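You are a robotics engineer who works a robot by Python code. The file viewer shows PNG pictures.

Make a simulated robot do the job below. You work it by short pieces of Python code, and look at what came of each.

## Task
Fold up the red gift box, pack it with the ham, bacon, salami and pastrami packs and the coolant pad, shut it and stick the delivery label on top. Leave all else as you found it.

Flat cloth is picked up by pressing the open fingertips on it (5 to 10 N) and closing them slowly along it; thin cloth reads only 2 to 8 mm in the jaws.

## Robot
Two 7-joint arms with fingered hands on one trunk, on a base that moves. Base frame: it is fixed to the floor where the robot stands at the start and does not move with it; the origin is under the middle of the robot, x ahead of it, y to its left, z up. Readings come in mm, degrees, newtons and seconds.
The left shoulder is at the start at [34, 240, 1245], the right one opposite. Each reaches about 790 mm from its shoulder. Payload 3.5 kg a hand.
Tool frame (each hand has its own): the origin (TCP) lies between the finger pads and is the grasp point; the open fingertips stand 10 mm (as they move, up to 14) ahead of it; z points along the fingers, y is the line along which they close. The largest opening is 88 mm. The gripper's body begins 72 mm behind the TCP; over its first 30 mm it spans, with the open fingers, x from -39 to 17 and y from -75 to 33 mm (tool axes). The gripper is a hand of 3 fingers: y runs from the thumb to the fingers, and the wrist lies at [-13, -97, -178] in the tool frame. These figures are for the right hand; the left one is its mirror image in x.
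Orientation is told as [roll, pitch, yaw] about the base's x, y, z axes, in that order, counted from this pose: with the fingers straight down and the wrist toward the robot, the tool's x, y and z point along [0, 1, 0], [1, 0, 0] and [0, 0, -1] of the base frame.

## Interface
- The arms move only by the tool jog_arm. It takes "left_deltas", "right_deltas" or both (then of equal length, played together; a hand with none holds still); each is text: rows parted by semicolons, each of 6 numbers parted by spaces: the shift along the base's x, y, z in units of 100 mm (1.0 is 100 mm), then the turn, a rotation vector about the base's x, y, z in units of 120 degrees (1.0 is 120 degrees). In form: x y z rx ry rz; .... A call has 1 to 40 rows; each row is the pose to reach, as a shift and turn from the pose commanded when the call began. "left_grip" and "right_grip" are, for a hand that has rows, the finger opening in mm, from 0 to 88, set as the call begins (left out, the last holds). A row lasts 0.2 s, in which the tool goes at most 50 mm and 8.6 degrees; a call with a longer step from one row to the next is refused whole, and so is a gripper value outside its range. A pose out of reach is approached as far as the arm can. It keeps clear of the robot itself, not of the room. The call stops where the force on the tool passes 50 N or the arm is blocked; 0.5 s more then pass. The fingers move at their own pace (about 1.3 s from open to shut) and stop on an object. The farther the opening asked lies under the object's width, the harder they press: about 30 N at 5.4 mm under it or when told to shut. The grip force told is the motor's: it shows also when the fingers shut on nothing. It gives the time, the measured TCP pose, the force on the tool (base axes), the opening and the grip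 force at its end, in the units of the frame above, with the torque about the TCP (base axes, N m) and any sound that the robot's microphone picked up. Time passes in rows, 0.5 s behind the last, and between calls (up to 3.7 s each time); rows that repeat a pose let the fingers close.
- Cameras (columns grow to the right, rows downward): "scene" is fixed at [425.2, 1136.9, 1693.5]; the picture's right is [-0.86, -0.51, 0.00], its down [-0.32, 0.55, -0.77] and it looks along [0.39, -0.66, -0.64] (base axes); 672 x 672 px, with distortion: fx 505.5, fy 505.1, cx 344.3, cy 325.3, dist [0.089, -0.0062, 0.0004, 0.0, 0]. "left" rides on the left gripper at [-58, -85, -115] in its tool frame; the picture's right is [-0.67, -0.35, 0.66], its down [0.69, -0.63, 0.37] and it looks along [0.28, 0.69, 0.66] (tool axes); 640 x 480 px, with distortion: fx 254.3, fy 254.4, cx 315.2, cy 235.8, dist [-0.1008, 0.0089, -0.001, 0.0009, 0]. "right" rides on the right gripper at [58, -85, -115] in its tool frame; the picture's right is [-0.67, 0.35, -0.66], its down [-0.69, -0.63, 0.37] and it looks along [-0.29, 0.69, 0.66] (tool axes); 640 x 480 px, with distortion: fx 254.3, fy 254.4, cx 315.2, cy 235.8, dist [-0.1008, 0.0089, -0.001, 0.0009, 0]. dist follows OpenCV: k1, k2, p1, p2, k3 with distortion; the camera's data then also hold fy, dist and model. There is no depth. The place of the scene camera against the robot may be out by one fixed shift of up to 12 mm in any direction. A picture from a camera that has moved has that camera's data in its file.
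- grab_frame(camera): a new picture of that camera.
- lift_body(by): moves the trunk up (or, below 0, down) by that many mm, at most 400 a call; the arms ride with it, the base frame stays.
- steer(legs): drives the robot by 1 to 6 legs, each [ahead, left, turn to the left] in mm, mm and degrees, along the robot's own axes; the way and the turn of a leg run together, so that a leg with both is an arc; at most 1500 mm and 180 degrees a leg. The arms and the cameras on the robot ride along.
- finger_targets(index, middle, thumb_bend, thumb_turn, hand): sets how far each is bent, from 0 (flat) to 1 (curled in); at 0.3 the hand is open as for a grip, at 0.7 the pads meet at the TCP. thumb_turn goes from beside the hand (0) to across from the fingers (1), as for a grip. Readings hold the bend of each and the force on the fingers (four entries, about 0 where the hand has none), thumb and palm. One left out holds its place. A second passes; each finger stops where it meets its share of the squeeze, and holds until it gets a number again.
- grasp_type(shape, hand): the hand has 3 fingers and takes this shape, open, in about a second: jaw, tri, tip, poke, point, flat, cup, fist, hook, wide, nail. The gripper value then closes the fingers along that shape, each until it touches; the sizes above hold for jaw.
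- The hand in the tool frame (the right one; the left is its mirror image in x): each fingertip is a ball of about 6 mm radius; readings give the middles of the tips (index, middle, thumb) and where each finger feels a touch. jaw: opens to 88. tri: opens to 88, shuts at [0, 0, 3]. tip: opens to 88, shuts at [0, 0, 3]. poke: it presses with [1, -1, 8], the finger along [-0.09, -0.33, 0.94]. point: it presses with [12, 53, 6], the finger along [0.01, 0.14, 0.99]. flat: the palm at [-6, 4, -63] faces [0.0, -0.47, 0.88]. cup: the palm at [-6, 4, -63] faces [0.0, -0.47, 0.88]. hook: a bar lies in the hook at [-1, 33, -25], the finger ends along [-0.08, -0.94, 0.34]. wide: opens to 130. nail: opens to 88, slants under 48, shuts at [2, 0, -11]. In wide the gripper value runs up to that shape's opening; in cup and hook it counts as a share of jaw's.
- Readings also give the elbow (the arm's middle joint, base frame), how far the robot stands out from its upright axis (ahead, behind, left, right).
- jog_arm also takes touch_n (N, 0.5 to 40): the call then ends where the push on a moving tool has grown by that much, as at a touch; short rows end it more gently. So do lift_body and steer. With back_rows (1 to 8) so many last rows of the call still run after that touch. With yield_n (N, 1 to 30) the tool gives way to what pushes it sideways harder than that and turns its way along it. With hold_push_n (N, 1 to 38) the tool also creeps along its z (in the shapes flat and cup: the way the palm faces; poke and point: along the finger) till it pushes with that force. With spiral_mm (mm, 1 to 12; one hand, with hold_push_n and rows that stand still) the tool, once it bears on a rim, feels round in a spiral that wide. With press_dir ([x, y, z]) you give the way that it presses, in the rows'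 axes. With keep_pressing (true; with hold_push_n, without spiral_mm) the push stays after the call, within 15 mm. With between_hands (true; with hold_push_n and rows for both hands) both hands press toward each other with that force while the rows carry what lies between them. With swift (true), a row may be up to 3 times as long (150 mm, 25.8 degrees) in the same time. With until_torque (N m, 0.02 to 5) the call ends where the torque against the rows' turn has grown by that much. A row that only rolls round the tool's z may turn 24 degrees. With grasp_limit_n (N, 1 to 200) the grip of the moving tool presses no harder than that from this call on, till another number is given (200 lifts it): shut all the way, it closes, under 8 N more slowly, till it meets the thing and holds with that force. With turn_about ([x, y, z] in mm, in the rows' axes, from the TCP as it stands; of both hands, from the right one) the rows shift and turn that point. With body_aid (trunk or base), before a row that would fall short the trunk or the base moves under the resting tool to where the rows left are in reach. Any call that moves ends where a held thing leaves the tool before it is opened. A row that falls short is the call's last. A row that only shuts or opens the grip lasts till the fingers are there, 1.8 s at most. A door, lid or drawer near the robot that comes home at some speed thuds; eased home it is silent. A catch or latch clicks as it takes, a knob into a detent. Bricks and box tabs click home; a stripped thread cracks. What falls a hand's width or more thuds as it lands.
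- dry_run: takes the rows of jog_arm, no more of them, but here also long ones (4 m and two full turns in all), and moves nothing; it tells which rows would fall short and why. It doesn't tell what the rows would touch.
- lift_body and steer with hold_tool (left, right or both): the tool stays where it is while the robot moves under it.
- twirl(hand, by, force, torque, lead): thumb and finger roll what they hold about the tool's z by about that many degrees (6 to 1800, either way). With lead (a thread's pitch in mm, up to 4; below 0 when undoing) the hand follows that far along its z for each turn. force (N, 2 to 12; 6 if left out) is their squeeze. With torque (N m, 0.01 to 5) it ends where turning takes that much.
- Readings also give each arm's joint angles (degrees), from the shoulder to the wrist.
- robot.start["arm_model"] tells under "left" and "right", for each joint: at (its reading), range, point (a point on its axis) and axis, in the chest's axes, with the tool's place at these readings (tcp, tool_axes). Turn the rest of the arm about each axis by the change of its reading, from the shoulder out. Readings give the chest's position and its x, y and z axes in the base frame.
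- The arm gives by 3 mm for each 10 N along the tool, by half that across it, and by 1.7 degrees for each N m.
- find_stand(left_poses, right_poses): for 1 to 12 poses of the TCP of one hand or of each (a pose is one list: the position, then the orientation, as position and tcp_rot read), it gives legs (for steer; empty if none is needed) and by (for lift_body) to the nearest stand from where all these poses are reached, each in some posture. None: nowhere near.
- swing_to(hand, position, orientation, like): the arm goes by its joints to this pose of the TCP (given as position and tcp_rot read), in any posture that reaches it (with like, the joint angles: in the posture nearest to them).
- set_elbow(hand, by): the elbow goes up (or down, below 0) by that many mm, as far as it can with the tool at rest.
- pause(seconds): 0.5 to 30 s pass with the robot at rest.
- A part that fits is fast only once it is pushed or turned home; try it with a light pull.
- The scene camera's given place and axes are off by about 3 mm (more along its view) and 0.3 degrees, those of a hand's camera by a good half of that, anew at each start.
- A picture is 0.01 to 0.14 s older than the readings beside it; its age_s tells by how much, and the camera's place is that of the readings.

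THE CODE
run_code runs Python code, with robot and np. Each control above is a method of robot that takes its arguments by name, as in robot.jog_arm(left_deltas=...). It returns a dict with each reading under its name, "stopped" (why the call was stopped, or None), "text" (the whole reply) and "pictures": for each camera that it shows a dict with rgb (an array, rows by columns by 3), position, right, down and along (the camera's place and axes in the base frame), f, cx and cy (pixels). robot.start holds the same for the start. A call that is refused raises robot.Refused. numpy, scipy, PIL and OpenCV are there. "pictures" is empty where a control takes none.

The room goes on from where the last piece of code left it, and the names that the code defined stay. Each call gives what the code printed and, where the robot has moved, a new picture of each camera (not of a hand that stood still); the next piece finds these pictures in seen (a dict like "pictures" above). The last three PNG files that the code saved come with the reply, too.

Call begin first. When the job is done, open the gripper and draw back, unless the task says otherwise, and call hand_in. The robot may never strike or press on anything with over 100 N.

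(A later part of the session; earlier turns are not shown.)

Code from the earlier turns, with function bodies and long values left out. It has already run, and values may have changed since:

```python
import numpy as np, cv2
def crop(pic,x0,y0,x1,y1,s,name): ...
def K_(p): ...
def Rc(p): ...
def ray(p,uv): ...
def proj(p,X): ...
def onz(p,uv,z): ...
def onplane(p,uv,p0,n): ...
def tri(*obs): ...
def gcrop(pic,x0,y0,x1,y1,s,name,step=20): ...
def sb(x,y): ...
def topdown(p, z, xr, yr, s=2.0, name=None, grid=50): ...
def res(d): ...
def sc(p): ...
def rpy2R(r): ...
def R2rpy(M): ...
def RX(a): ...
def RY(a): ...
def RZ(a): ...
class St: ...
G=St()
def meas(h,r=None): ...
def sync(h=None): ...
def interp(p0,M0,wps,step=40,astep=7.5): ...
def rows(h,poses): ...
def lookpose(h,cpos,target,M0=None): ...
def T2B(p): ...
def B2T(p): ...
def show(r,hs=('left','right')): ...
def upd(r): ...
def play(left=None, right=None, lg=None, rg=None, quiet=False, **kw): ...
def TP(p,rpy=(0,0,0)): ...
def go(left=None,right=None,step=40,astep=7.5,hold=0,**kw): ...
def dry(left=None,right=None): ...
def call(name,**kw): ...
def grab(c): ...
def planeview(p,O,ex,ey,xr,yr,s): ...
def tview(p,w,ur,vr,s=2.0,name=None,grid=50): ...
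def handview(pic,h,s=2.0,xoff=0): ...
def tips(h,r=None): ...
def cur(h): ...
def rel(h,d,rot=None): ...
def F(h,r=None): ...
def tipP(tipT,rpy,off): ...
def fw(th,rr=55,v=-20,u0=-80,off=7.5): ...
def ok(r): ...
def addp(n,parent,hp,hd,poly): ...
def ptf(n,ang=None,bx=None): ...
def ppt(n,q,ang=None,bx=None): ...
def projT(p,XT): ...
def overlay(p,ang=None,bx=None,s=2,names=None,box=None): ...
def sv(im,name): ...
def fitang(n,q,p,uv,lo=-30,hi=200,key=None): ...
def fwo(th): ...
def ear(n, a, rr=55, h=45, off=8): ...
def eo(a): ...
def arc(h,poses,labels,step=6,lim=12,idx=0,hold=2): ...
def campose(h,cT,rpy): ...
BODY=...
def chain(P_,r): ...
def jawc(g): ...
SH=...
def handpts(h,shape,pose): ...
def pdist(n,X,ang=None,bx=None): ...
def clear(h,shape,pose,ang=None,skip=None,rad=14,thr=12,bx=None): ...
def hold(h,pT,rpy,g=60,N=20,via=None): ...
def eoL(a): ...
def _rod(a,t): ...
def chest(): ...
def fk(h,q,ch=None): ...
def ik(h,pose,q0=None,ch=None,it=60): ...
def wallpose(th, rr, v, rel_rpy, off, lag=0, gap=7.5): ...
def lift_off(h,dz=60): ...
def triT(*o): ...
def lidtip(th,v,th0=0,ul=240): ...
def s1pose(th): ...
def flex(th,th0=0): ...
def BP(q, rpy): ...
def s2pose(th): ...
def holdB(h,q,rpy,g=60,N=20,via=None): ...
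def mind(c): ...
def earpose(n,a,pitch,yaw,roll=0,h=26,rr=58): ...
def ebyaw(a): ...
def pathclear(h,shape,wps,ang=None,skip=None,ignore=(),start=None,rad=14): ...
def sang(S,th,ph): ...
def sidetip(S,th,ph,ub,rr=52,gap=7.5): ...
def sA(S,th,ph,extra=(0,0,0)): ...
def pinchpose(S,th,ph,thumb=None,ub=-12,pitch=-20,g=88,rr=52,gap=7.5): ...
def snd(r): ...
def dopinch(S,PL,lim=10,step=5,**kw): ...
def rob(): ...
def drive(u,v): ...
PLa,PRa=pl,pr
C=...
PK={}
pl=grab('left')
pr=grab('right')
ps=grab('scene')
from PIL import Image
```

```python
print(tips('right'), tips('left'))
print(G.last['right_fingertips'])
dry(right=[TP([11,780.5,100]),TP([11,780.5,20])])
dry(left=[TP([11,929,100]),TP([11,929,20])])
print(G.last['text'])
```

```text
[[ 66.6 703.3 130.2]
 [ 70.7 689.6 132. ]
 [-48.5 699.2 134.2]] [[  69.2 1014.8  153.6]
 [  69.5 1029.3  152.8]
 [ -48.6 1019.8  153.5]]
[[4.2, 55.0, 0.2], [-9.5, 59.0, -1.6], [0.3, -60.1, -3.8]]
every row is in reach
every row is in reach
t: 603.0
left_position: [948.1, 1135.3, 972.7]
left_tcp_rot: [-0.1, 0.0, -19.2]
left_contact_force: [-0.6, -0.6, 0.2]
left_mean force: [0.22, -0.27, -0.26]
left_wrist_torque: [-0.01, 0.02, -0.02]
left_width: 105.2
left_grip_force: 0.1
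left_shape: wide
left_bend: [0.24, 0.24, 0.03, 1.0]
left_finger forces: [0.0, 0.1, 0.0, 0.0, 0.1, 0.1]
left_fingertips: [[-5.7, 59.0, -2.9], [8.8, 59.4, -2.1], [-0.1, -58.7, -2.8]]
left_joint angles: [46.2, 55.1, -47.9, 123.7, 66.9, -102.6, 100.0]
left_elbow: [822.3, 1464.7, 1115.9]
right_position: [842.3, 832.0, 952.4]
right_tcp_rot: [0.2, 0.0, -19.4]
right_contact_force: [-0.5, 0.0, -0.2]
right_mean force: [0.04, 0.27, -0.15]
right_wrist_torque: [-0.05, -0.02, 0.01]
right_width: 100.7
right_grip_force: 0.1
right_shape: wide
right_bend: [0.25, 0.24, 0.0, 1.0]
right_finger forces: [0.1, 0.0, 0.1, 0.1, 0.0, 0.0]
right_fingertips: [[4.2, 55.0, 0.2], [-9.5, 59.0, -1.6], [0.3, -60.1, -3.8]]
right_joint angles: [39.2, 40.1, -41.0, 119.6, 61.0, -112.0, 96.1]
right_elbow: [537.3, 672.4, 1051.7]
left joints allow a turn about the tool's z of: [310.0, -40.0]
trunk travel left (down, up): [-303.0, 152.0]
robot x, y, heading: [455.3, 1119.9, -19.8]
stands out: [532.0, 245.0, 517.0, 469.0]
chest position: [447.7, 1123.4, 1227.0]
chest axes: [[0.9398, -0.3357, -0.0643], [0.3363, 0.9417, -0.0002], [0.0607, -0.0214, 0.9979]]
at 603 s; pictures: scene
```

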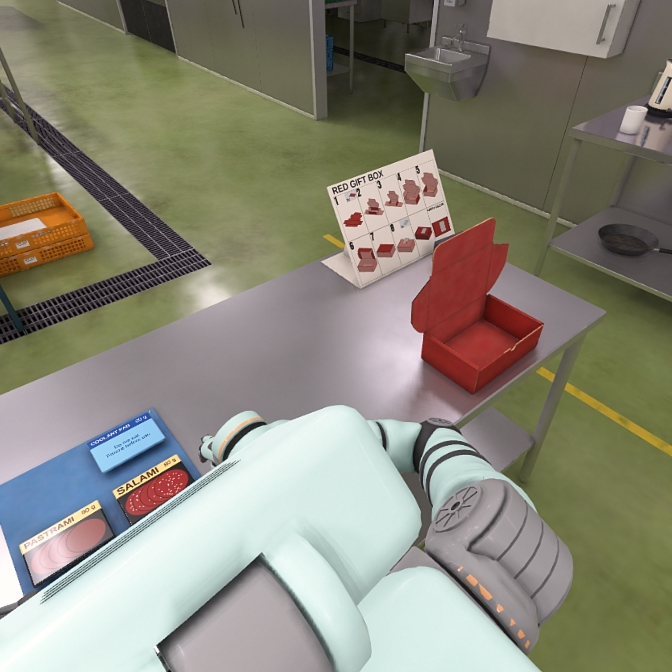

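```python
r=go(right=TP([11,780.5,55]),left=TP([11,1040,170]),rg=40,hold=4)
print(tips('right'))
r=go(right=TP([11,780.5,20]),step=3,touch_n=1.5)
print(tips('right'), r.get('right_touch'))
r=go(right=TP([11,780.5,60]),rg=None,hold=1)
r=go(right=TP([11,780.5,60]),rg=108,hold=8)
print(tips('right'), r['right_fingertips'])
```

```text
t=605 stopped=None
 L T[  11.3 1040.1  170. ] rpyT[-0.1  0.   0.3] F_T[ 0.7 -0.1  0.2] tq[-0.02  0.   -0.02] w=105.3 g=0.1
 R T[ 11.1 781.8  53.2] rpyT[0.2 0.  0.1] F_T[-0.2 -0.2  0.3] tq[ 0.    0.   -0.01] w=38.3 g=0.0
[[ 35.1 787.1  49.8]
 [ 36.6 772.6  50.7]
 [-14.2 781.6  50.9]]
t=607 stopped=stopped in row 9 (right hand): the force on the tool changed by as much as was asked; the commanded pose now lies on the row's line, as far along as the tool got
 R T[ 11.9 779.7  35.1] rpyT[0.2 0.  0.1] F_T[ 0.1 -0.7  0.3] tq[-0.01  0.01  0.  ] w=39.6 g=0.1
[[ 37.8 784.2  32.6]
 [ 37.4 770.5  32.6]
 [-15.  780.   32.3]] None
t=608 stopped=None
 R T[ 10.4 781.2  59.7] rpyT[0.2 0.  0.1] F_T[-0.1  0.1 -0.4] tq[ 0.   -0.01  0.01] w=39.6 g=0.1
t=610 stopped=None
 R T[ 10.6 781.   59.5] rpyT[0.2 0.  0.1] F_T[0.6 0.5 0. ] tq[ 0.    0.02 -0.01] w=108.8 g=0.1
[[ 70.  785.8  63.4]
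 [ 70.7 772.4  62.8]
 [-49.6 780.3  63.6]] [[4.7, 59.4, -3.9], [-8.7, 60.1, -3.3], [-0.6, -60.2, -4.1]]
at 610 s; pictures: scene, right, left
```

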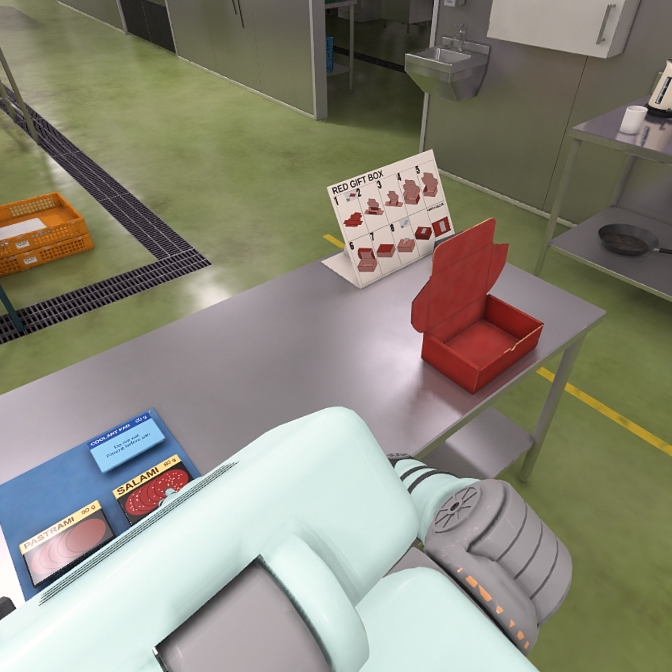

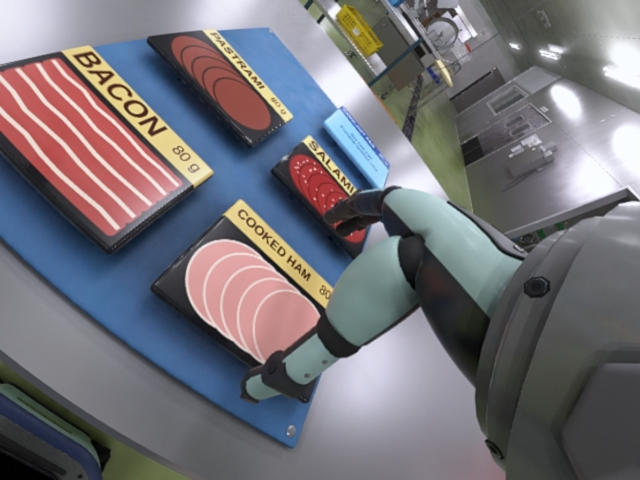

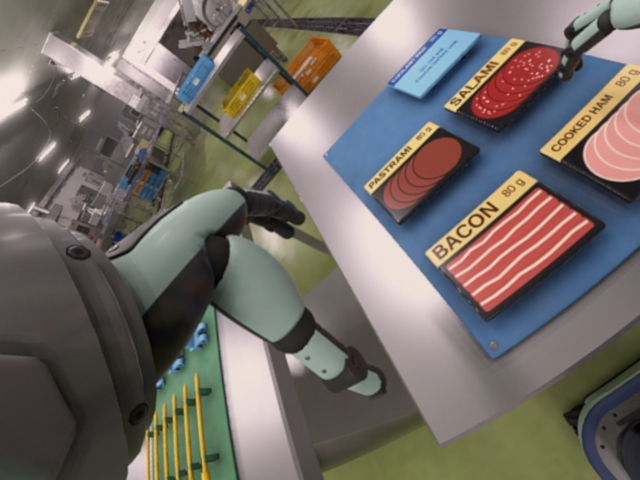

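```python
r=go(right=TP([11,780.5,23]),step=8,touch_n=4,hold=1)
print(tips('right'))
if ok(r):
    r=go(right=G.cmd['right'],rg=0,hold=6,grasp_limit_n=10)
    print(tips('right'), r['right_fingertips'], r.get('right_touch'), r['right_finger forces'])
```

```text
t=612 stopped=None
 R T[ 10.2 780.4  20.9] rpyT[0.2 0.  0.1] F_T[-0.2  0.  -0.1] tq[-0.    0.01 -0.01] w=108.8 g=0.1
[[ 69.6 785.2  24.8]
 [ 70.3 771.8  24.2]
 [-50.  779.6  25. ]]
t=615 stopped=None
 R T[ 10.4 781.9  22.8] rpyT[-0.2 -0.1  0.1] F_T[-0.6  0.2  3.1] tq[-0.01  0.08 -0.01] w=84.2 g=9.8
  | right_touch: [[6.2, 42.8, -2.0], [-9.0, 42.9, 2.7], [-0.6, -47.7, -1.0]]
[[ 57.7 786.   19.3]
 [ 57.8 772.7  19.4]
 [-41.4 782.2  21.7]] [[4.0, 47.3, 3.6], [-9.3, 47.4, 3.5], [0.4, -51.8, 1.0]] [[6.2, 42.8, -2.0], [-9.0, 42.9, 2.7], [-0.6, -47.7, -1.0]] [5.9, 3.4, 0.0, 0.1, 10.1, 0.0]
at 615 s; pictures: scene, right
```

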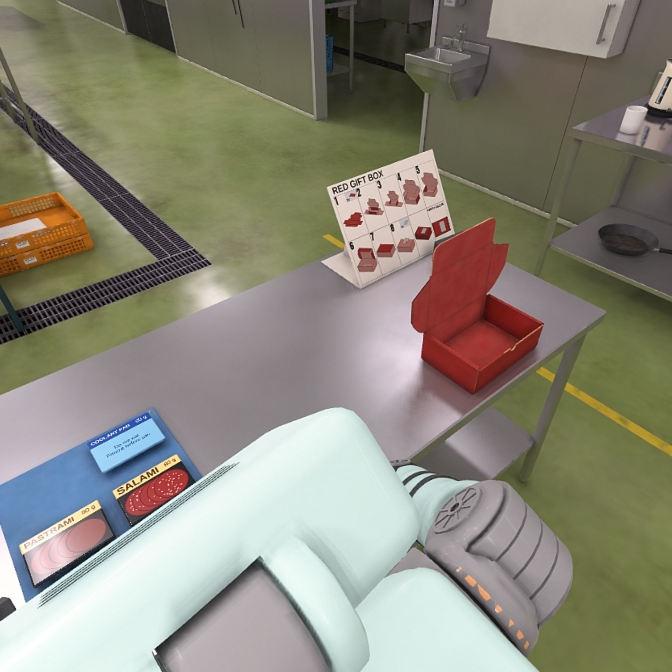

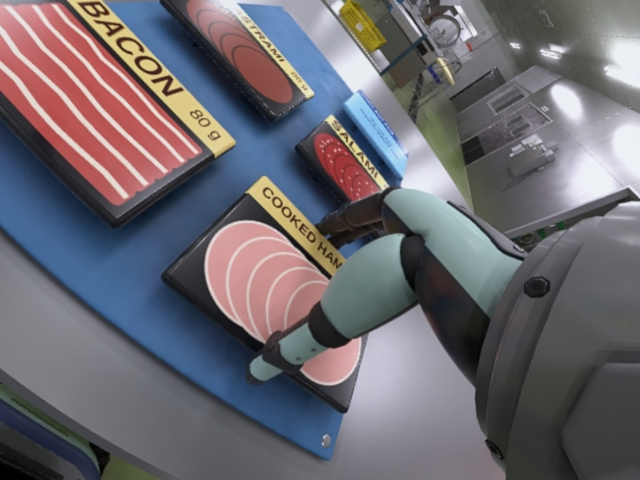

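```python
r=go(right=rel('right',[0,0,25]),step=6,hold=3)
print(r['right_fingertips'], r.get('right_touch'), r['right_finger forces'], r['right_mean force'])
r=go(right=TP([11,780.5,120]),step=20,hold=3)
print(r['right_fingertips'], r.get('right_touch'), r['right_finger forces'], r['right_mean force'])
p=grab('left'); sv(cv2.resize(p['rgb'],None,fx=2,fy=2,interpolation=cv2.INTER_CUBIC),'l.png')
```

```text
t=616 stopped=None
 R T[ 10.5 782.5  47.9] rpyT[-0.2 -0.3  0.1] F_T[-0.3  0.4 -1.3] tq[-0.    0.03 -0.01] w=84.2 g=9.7
  | right_touch: [[6.2, 42.8, -1.8], [-9.0, 43.2, 2.5], [0.6, -47.3, -0.4]]
[[4.0, 47.3, 3.6], [-9.3, 47.4, 3.5], [0.4, -51.8, 1.0]] [[6.2, 42.8, -1.8], [-9.0, 43.2, 2.5], [0.6, -47.3, -0.4]] [6.1, 3.7, 0.0, 0.0, 9.3, 0.0] [-0.09, 0.15, -0.96]
t=618 stopped=None
 R T[ 10.8 782.1 117.8] rpyT[-0.2 -0.3  0.1] F_T[ 0.6 -0.3 -0.4] tq[-0.02  0.    0.01] w=84.2 g=10.5
  | right_touch: [[5.4, 43.5, -1.3], [-9.4, 43.3, 3.3], [-0.1, -47.3, 1.4]]
[[4.0, 47.3, 3.6], [-9.3, 47.4, 3.5], [0.4, -51.8, 1.0]] [[5.4, 43.5, -1.3], [-9.4, 43.3, 3.3], [-0.1, -47.3, 1.4]] [6.0, 3.7, 0.0, 0.0, 9.2, 0.0] [0.13, -0.31, -0.32]
at 618 s; pictures: scene, right, l.png
```

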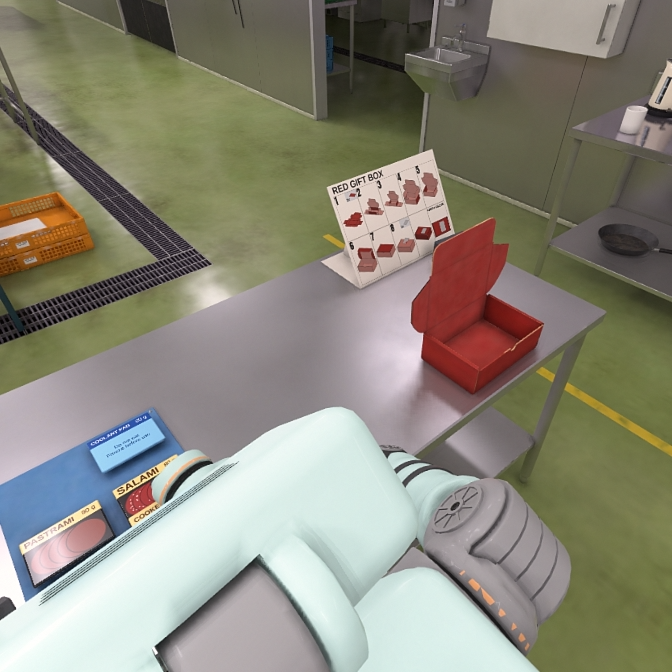

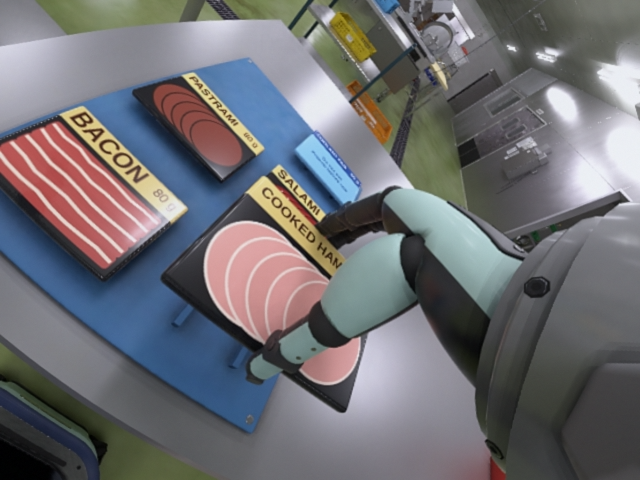

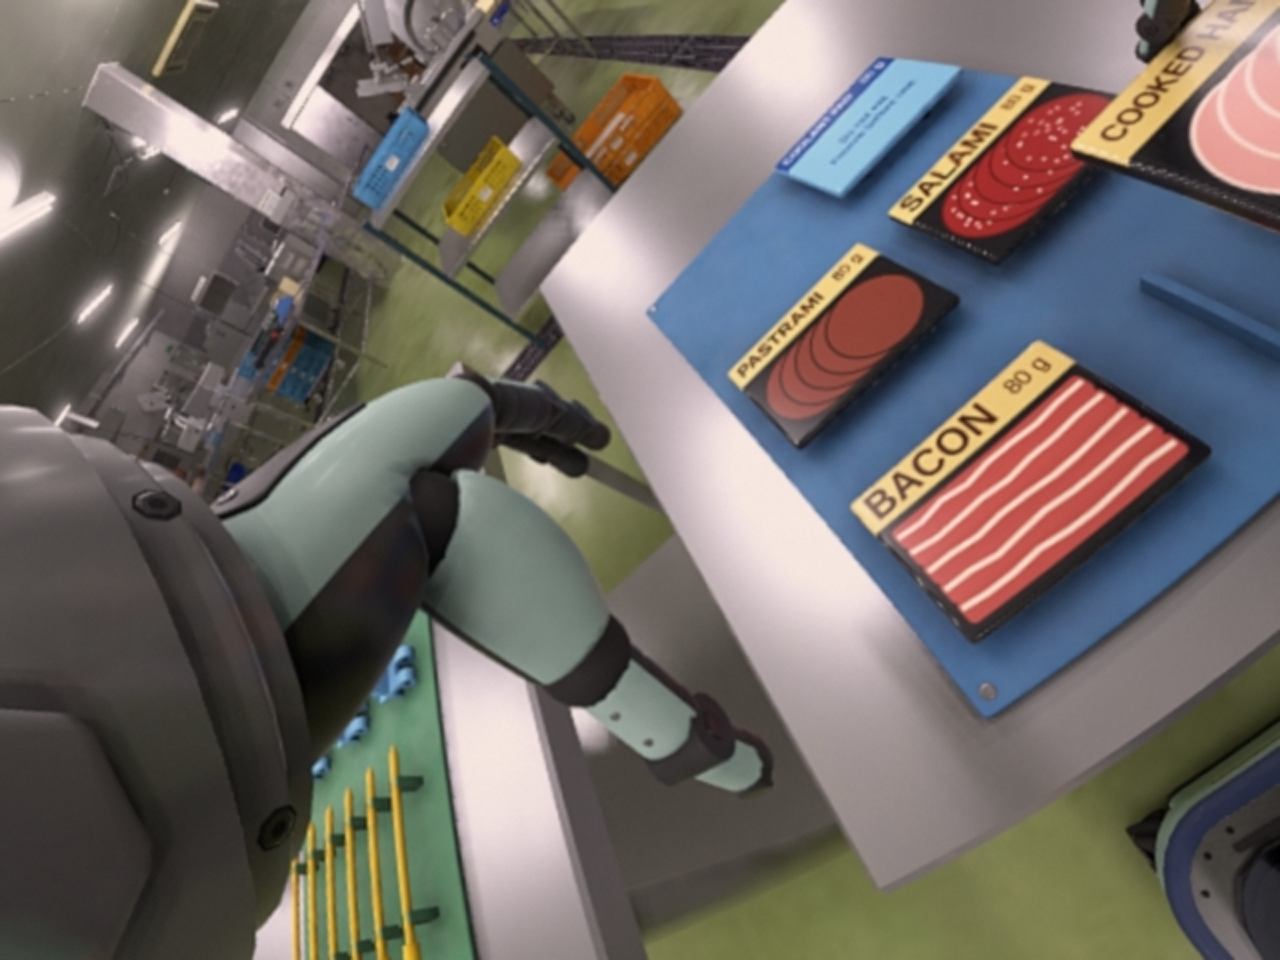

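```python
def pick(h,c,top=25.5,lim=10):
    g={h[0]+'g':108}
    r=go(**{h:[TP([c[0],c[1],max(70,cur(h)[0][2])]),TP([c[0],c[1],55])]},**g,hold=3,quiet=True)
    if not ok(r): show(r,[h]);return False
    print('open tips',tips(h))
    r=go(**{h:TP([c[0],c[1],top-2.5])},step=8,touch_n=4,hold=1,quiet=True)
    if not ok(r): show(r,[h]);return False
    r=go(**{h:G.cmd[h]},**{h[0]+'g':0},hold=6,grasp_limit_n=lim)
    print(tips(h), r[h+'_fingertips'], r[h+'_finger forces'])
    if not (78<r[h+'_width']<92): print('bad width');return False
    r=go(**{h:rel(h,[0,0,25])},step=6,hold=2,quiet=True)
    r=go(**{h:TP([c[0],c[1],130])},step=20,hold=2)
    return 78<r[h+'_width']<92
r=go(right=TP([0,640,140]),step=25)
print(pick('left',(10,929)))
```

```text
t=619 stopped=stopped in row 3 (right hand): the held thing left the tool; the commanded pose is now the measured one
 R T[  8.1 746.5 124.6] rpyT[-0.2 -0.3  0.1] F_T[ 0.5  0.1 -0.1] tq[-0.    0.01 -0.01] w=65.8 g=0.1
  | heard: thud
  | stopped in row 3 (right hand): the held thing left the tool; the commanded pose is now the measured one
open tips [[ 69.2 923.8  58.1]
 [ 69.2 936.8  57.9]
 [-50.  928.6  58.6]]
t=626 stopped=None
 L T[  9.8 928.   23.4] rpyT[-0.1  0.   0.2] F_T[1.1 0.9 2.2] tq[0.   0.08 0.  ] w=84.5 g=10.3
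  | left_touch: [[-5.0, 43.4, -0.5], [9.0, 42.9, 3.3], [0.1, -47.5, -2.5]]
[[ 56.3 922.8  20.5]
 [ 56.9 937.8  20.2]
 [-43.  927.6  22.6]] [[-5.4, 46.5, 2.9], [9.6, 47.1, 3.2], [-0.2, -52.8, 0.8]] [6.9, 4.9, 0.0, 0.0, 11.7, 0.0]
t=628 stopped=stopped in row 2 (left hand): the held thing left the tool; the commanded pose is now the measured one
 L T[  8.1 927.7  55.5] rpyT[-0.1  0.   0.3] F_T[-0.4 -0.8  0.2] tq[-0.01 -0.03 -0.01] w=63.7 g=0.0
  | stopped in row 2 (left hand): the held thing left the tool; the commanded pose is now the measured one
False
at 628 s; pictures: scene, right, left
```

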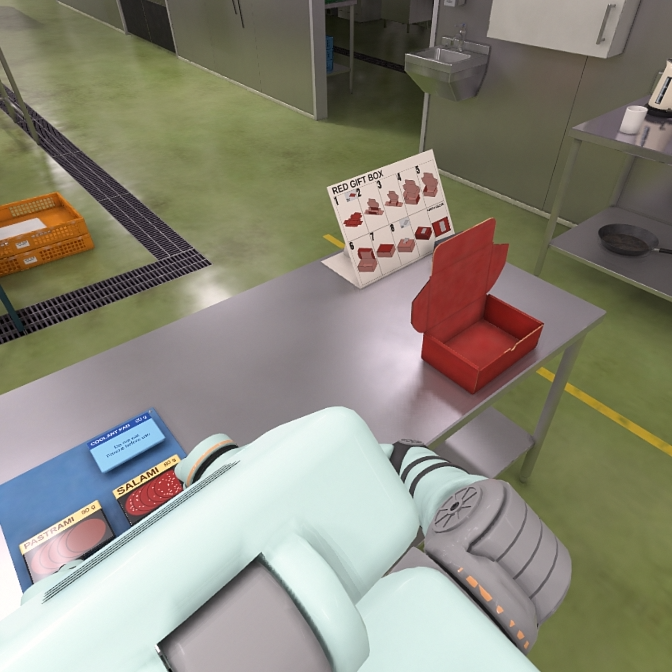

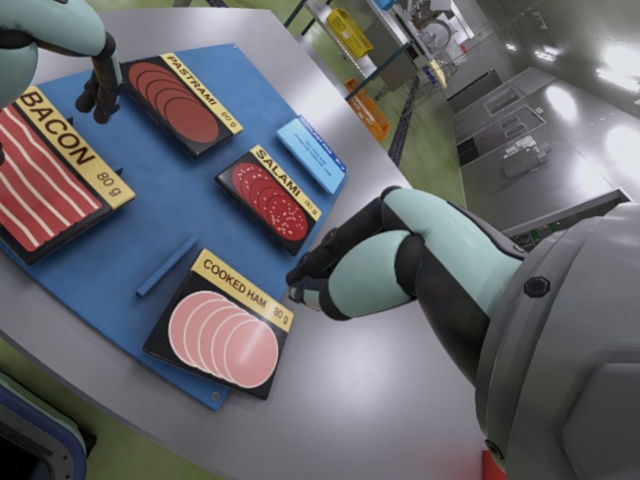

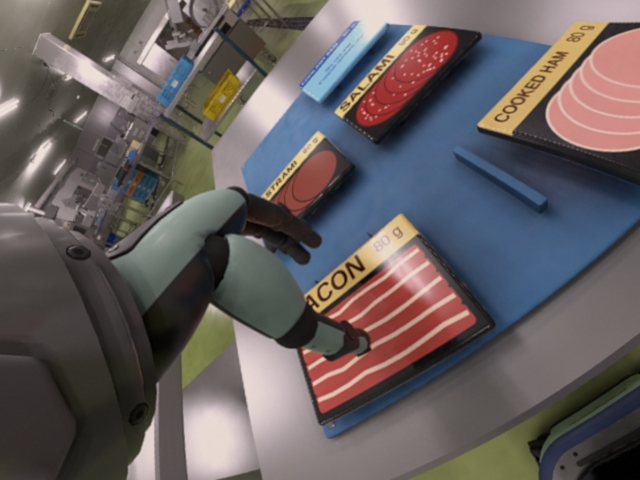

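```python
print(BODY); print(SH)
r=go(left=TP([0,1000,130]),right=TP([0,760,130]),lg=87,rg=87,hold=6)
print(r['left_fingertips'],r['left_bend'],r['right_fingertips'],r['right_bend'])
```

```text
[((-13, -97, -178), (-13, -97, -178), 52), ((-13, -58, -122), (-13, -75, -146), 36), ((0, -42, -98), (5, 18, -68), 14), ((-16, -42, -98), (-9, 24, -68), 14), ((62, -95, -125), (68, -110, -140), 20), ((20, -70, -125), (62, -100, -130), 12)]
{'point': [((8, 22, -66), (10, 34, -25), 7), ((10, 34, -25), (11, 52, 1), 6), ((-8, 28, -68), (-8, 25, -20), 7), ((-8, 25, -20), (-8, 0, -23), 7), ((-8, 0, -23), (-8, -5, -43), 6), ((8, -22, -75), (8, -20, -38), 13), ((8, -20, -38), (12, 5, -16), 8), ((12, 5, -16), (16, 26, -23), 6)], 'flat': [((8, 22, -66), (9, 55, -38), 7), ((9, 55, -38), (9, 77, -16), 6), ((-8, 28, -68), (-8, 65, -38), 7), ((-8, 65, -38), (-8, 88, -15), 6), ((12, -20, -80), (25, 8, -52), 13), ((25, 8, -52), (39, 43, -36), 8)], 'thumbnail': [((8, -28, -75), (3, -40, -40), 13), ((3, -40, -40), (0, -48, -14), 7), ((0, -48, -14), (0, -25, -12), 6), ((-8, 28, -68), (-8, 25, -20), 7), ((-8, 25, -20), (-8, 0, -23), 7), ((-8, 0, -23), (-8, -5, -43), 6), ((8, 22, -66), (8, 20, -22), 7), ((8, 20, -22), (8, 0, -25), 7), ((8, 0, -25), (8, -5, -40), 6)], 'flatT': [((8, 22, -66), (9, 55, -38), 7), ((9, 55, -38), (9, 77, -16), 6), ((-8, 28, -68), (-8, 65, -38), 7), ((-8, 65, -38), (-8, 88, -15), 6), ((8, -22, -75), (8, -20, -38), 13), ((8, -20, -38), (12, 5, -16), 8), ((12, 5, -16), (16, 26, -23), 6)]}
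t=632 stopped=None
 L T[   0.6 1000.5  131.6] rpyT[-0.1  0.   0.3] F_T[ 0.7 -0.2  0. ] tq[-0.02 -0.01 -0.04] w=87.2 g=0.1
 R T[ -0.3 759.1 129.6] rpyT[0.1 0.1 0. ] F_T[-0.3  0.1  0.7] tq[ 0.02 -0.02  0.01] w=87.5 g=0.0
[[-5.0, 49.2, 1.5], [9.6, 50.6, 2.5], [-0.3, -49.8, 0.4]] [0.3, 0.3, 0.33, 0.97] [[4.7, 47.5, 3.2], [-9.4, 49.2, 4.4], [-0.6, -49.8, 0.5]] [0.31, 0.3, 0.33, 0.97]
at 632 s; pictures: scene, right, left
```

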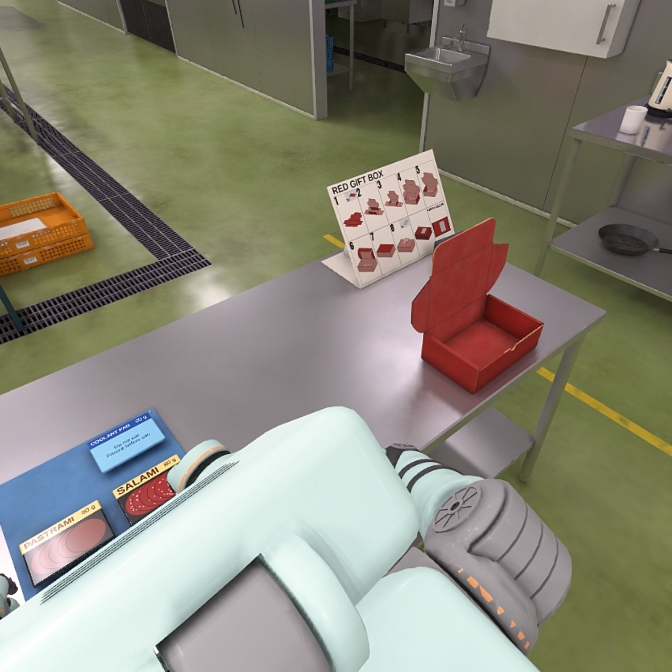

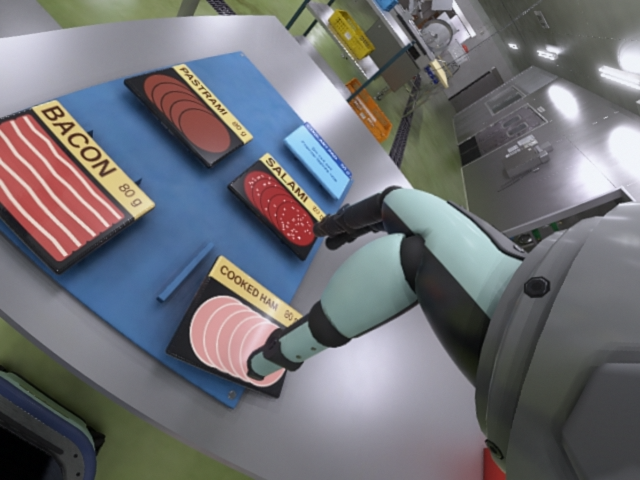

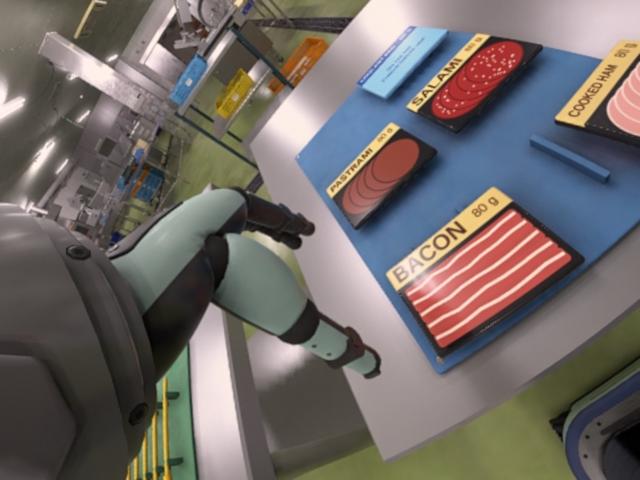

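```python
L=campose('left',(0,900,245),(0,0,-70))
print(B2T(L[0]))
dry(left=L,right=TP([0,750,215]))
r=go(right=TP([0,750,215]),hold=1)
r=go(left=L,hold=3)
def sideview(p,h,name=None,s=5):
    pp,M=meas(h)
    im=planeview(p,pp,M[:,1],-M[:,2],(-90,90),(-30,110),s)
    for y in range(-80,81,20):
        for z in range(-100,21,20):
            cv2.drawMarker(im,(int((y+90)*s),int((110+z)*s)),(0,255,255),cv2.MARKER_CROSS,7,1)
        cv2.putText(im,str(y),(int((y+90)*s)-10,14),0,0.5,(255,255,0),1)
    for z in range(-100,21,20): cv2.putText(im,str(z),(2,int((110+z)*s)+4),0,0.5,(255,255,0),1)
    if name: sv(im,name)
    return im
p=grab('left'); sideview(p,'right','side.png')
```

```text
[ 83.6 840.  130. ]
every row is in reach
t=633 stopped=None
 R T[  1.9 749.9 215.3] rpyT[0.1 0.1 0. ] F_T[0.  0.2 0.3] tq[0.04 0.   0.  ] w=87.6 g=0.1
t=636 stopped=None
 L T[ 83.2 839.6 130.8] rpyT[  0.1  -0.2 -70.1] F_T[-0.1  0.1 -0.2] tq[-0.04 -0.    0.01] w=87.2 g=0.1
at 636 s; pictures: scene, right, left, side.png
```

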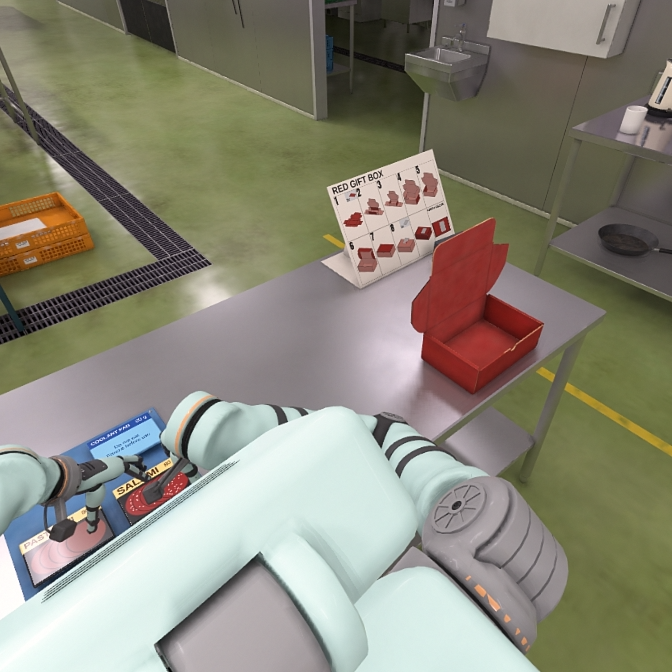

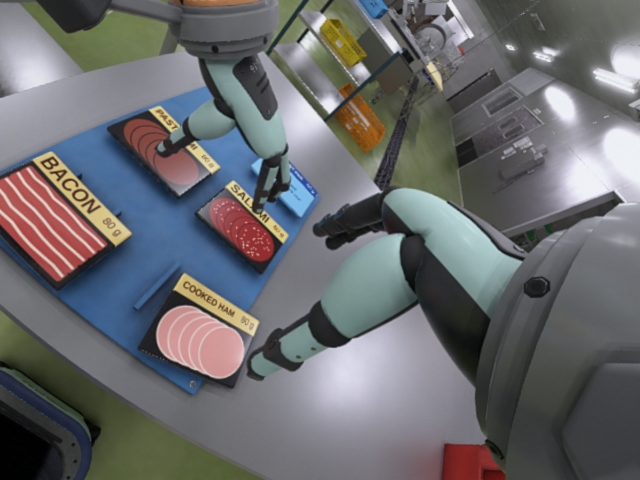

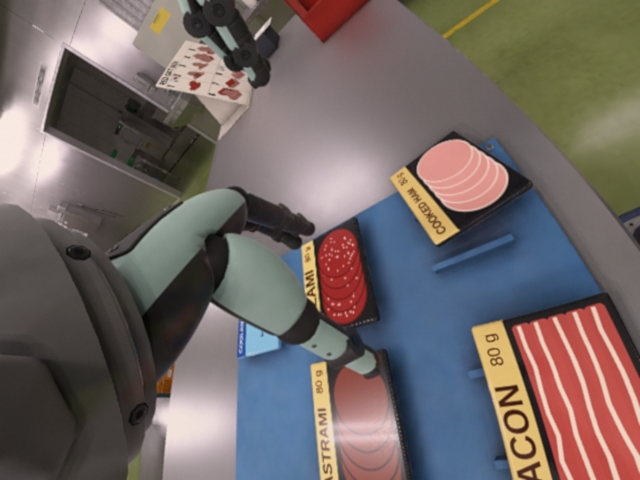

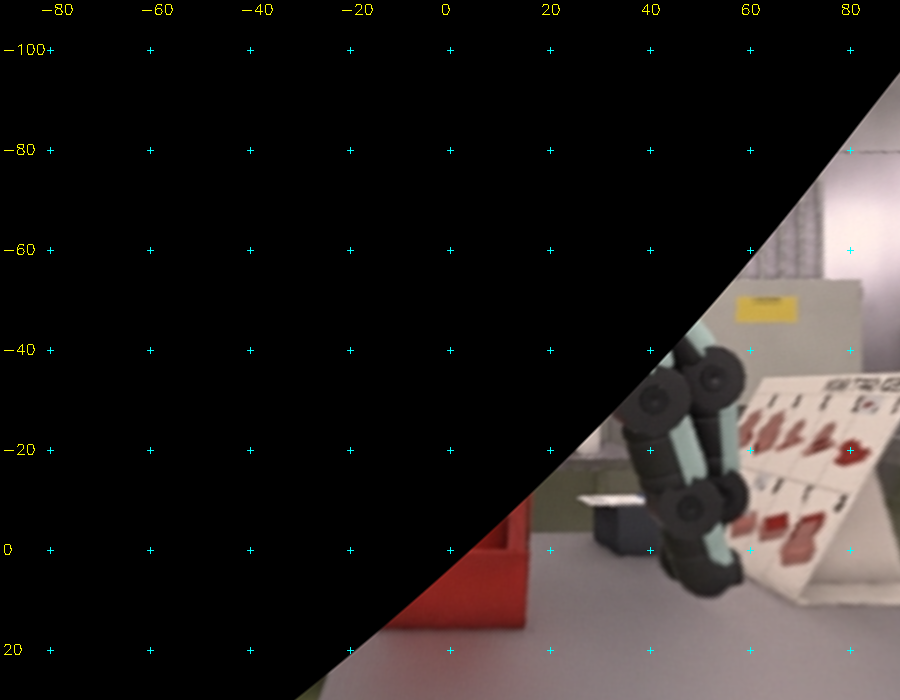

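```python
R_=TP([-15,770,160],(33,0,0))
dry(right=R_)
r=go(right=R_,hold=3)
p=grab('left'); sideview(p,'right','side.png'); print(r['right_fingertips'])
```

```text
every row is in reach
t=638 stopped=None
 R T[-14.3 770.  160.3] rpyT[33.   0.5  0.3] F_T[-0.1  0.1  0.4] tq[-0.01 -0.03 -0.01] w=87.6 g=0.0
[[4.7, 47.5, 3.2], [-9.4, 49.2, 4.4], [-0.6, -49.8, 0.5]]
at 638 s; pictures: scene, right, side.png
```

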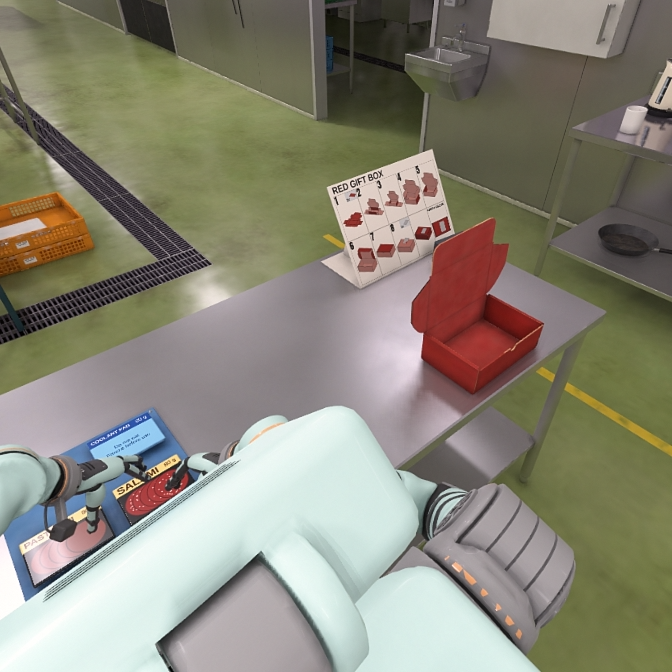

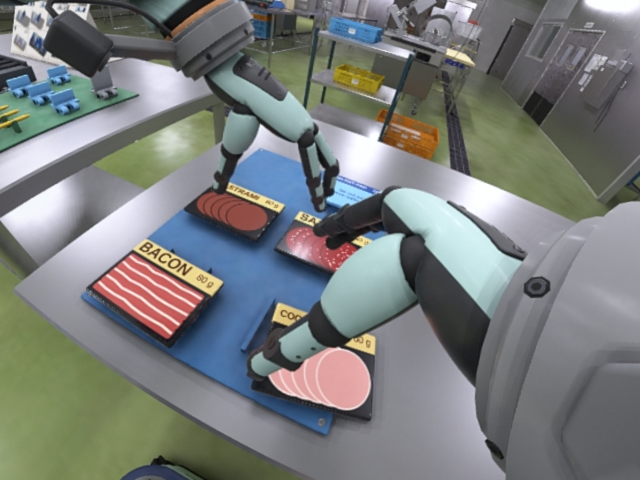

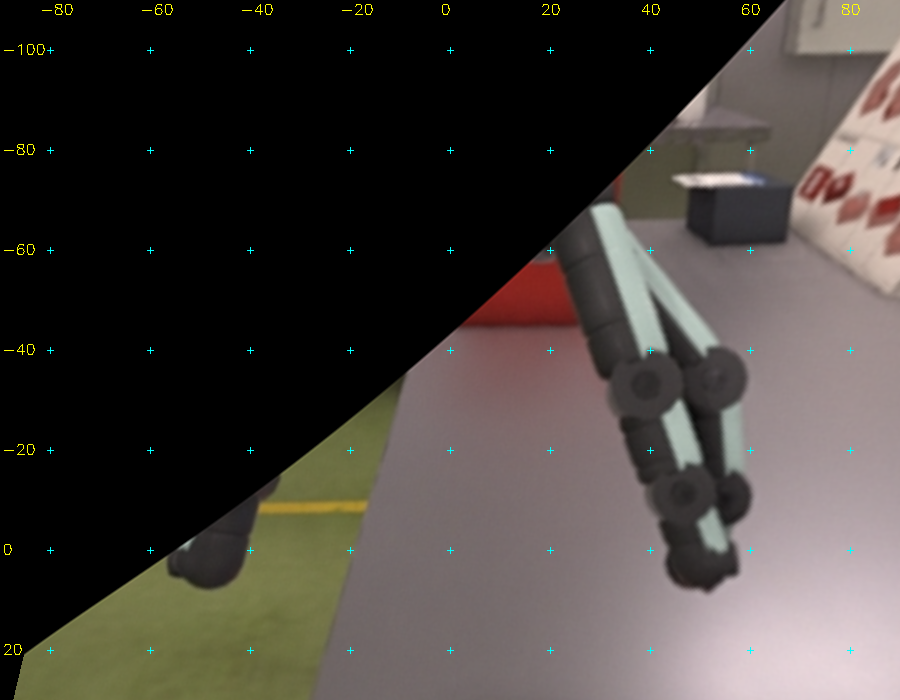

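```python
L=campose('left',(-20,950,240),(0,-25,-80)); R_=TP([-35,775,160],(20,0,0))
print(B2T(L[0]))
dry(left=L,right=R_)
r=go(left=L,right=R_,hold=3)
if ok(r):
    ims=[]
    def ft(h,**kw):
        r=upd(robot.finger_targets(hand=h,**kw)); return r
    p=grab('left'); ims.append(sideview(p,'right',s=4))
    for a in [dict(index=0.2,middle=0.2,thumb_bend=0.45,thumb_turn=1.0),dict(index=0.1,middle=0.1,thumb_bend=0.6,thumb_turn=1.0),dict(index=0.25,middle=0.25,thumb_bend=0.8,thumb_turn=1.0)]:
        r=ft('right',**a); r=upd(robot.pause(seconds=0.5)); print(a,r['right_fingertips'],r['right_bend'])
        p=grab('left'); ims.append(sideview(p,'right',s=4))
    sv(np.vstack([np.hstack(ims[:2]),np.hstack(ims[2:])]),'side.png')
```

```text
[ 58.9 836.3 171.7]
every row is in reach
t=639 stopped=None
 L T[ 58.3 835.8 173.5] rpyT[ -0.1 -25.  -79.7] F_T[-0.1  0.3 -0.2] tq[ 0.01  0.03 -0.01] w=87.2 g=0.1
 R T[-34.4 773.5 158.6] rpyT[20.3  0.   0. ] F_T[-0.   0.1  0. ] tq[-0.01 -0.01  0.  ] w=87.6 g=0.1
{'index': 0.2, 'middle': 0.2, 'thumb_bend': 0.45, 'thumb_turn': 1.0} [[7.3, 60.0, -2.8], [-8.2, 64.1, 0.3], [-0.7, -34.1, 3.1]] [0.21, 0.2, 0.46, 0.98]
{'index': 0.1, 'middle': 0.1, 'thumb_bend': 0.6, 'thumb_turn': 1.0} [[7.6, 69.3, -8.5], [-8.3, 76.8, -6.0], [-1.3, -17.4, 3.3]] [0.12, 0.1, 0.43, 1.0]
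{'index': 0.25, 'middle': 0.25, 'thumb_bend': 0.8, 'thumb_turn': 1.0} [[5.5, 56.5, -1.0], [-9.2, 56.8, 1.9], [3.0, 10.0, -4.8]] [0.24, 0.25, 0.81, 0.98]
at 644 s; pictures: scene, right, left, side.png
```

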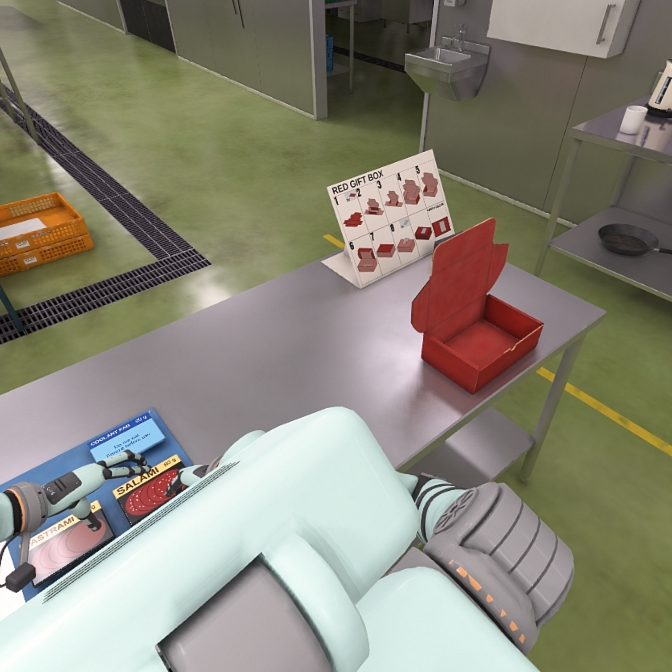

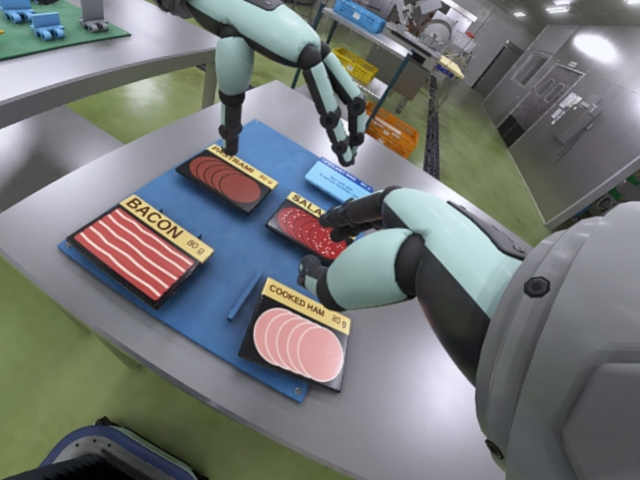

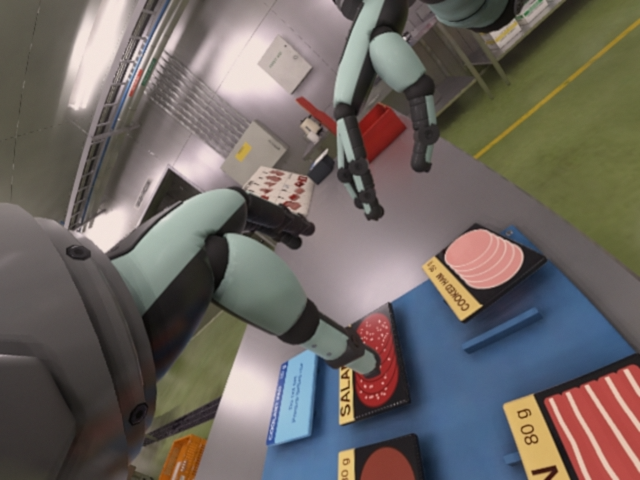

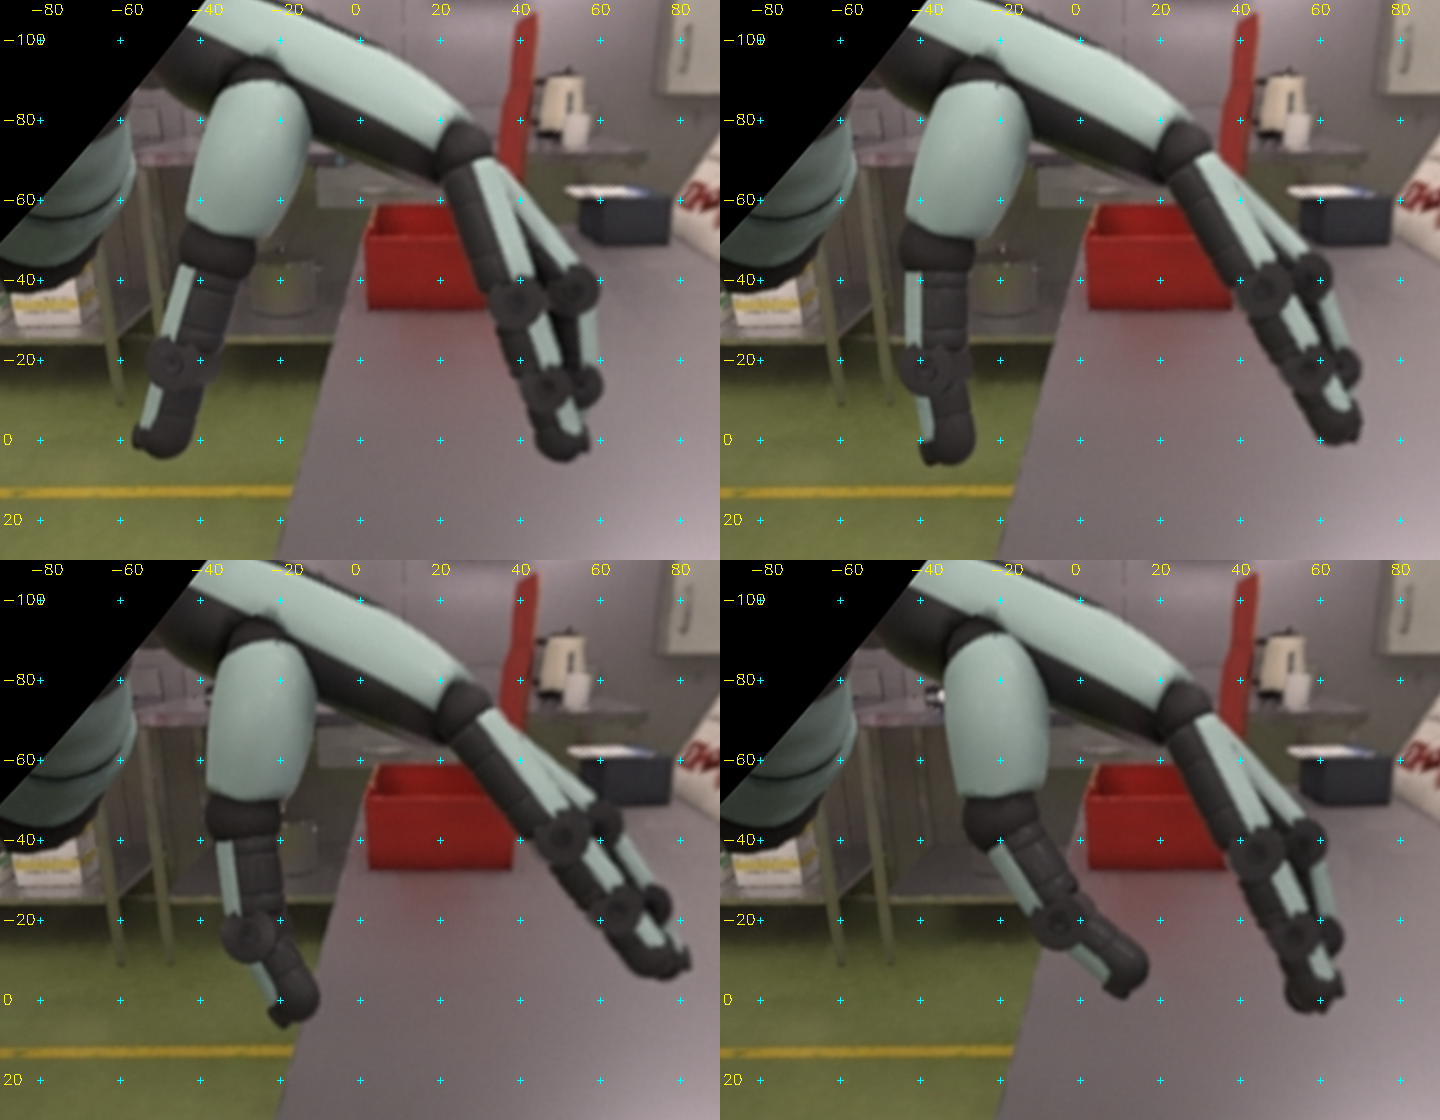

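```python
r=go(left=TP([0,1000,140]),right=TP([-10,680,120]),hold=2)
r=ft('right',index=0.15,middle=0.17,thumb_bend=0.3,thumb_turn=1.0); print(r['right_fingertips'])
r=ft('left',index=0.15,middle=0.17,thumb_bend=0.3,thumb_turn=1.0); print(r['left_fingertips'])
r=upd(robot.pause(seconds=0.5)); print(r['right_fingertips'],r['left_fingertips'])
pl=grab('left'); pr=grab('right')
a=tview(pl,25,(-110,90),(650,1020),3.5); b=tview(pr,25,(-110,90),(650,1020),3.5)
sv(np.vstack([a,b]),'tv.png')
```

```text
t=648 stopped=None
 L T[   0.2 1000.2  141.9] rpyT[ 0.1 -0.3  0. ] F_T[ 0.   0.5 -0.6] tq[-0.02  0.02  0.03] w=87.2 g=0.0
 R T[ -9.7 677.  119.7] rpyT[ 0.   0.  -0.2] F_T[ 0.3  0.4 -0.3] tq[-0.01  0.01  0.02] w=32.4 g=0.0
[[7.0, 66.5, -7.5], [-8.9, 68.9, -1.0], [1.3, -36.8, 5.2]]
[[-6.2, 54.3, -0.2], [9.0, 68.7, -1.1], [-0.3, -49.8, 0.4]]
[[7.0, 66.5, -7.5], [-8.9, 68.9, -1.0], [0.9, -50.8, 1.5]] [[-6.0, 55.9, -1.0], [8.8, 68.8, -1.2], [-0.3, -49.8, 0.4]]
at 651 s; pictures: scene, right, left, tv.png
```

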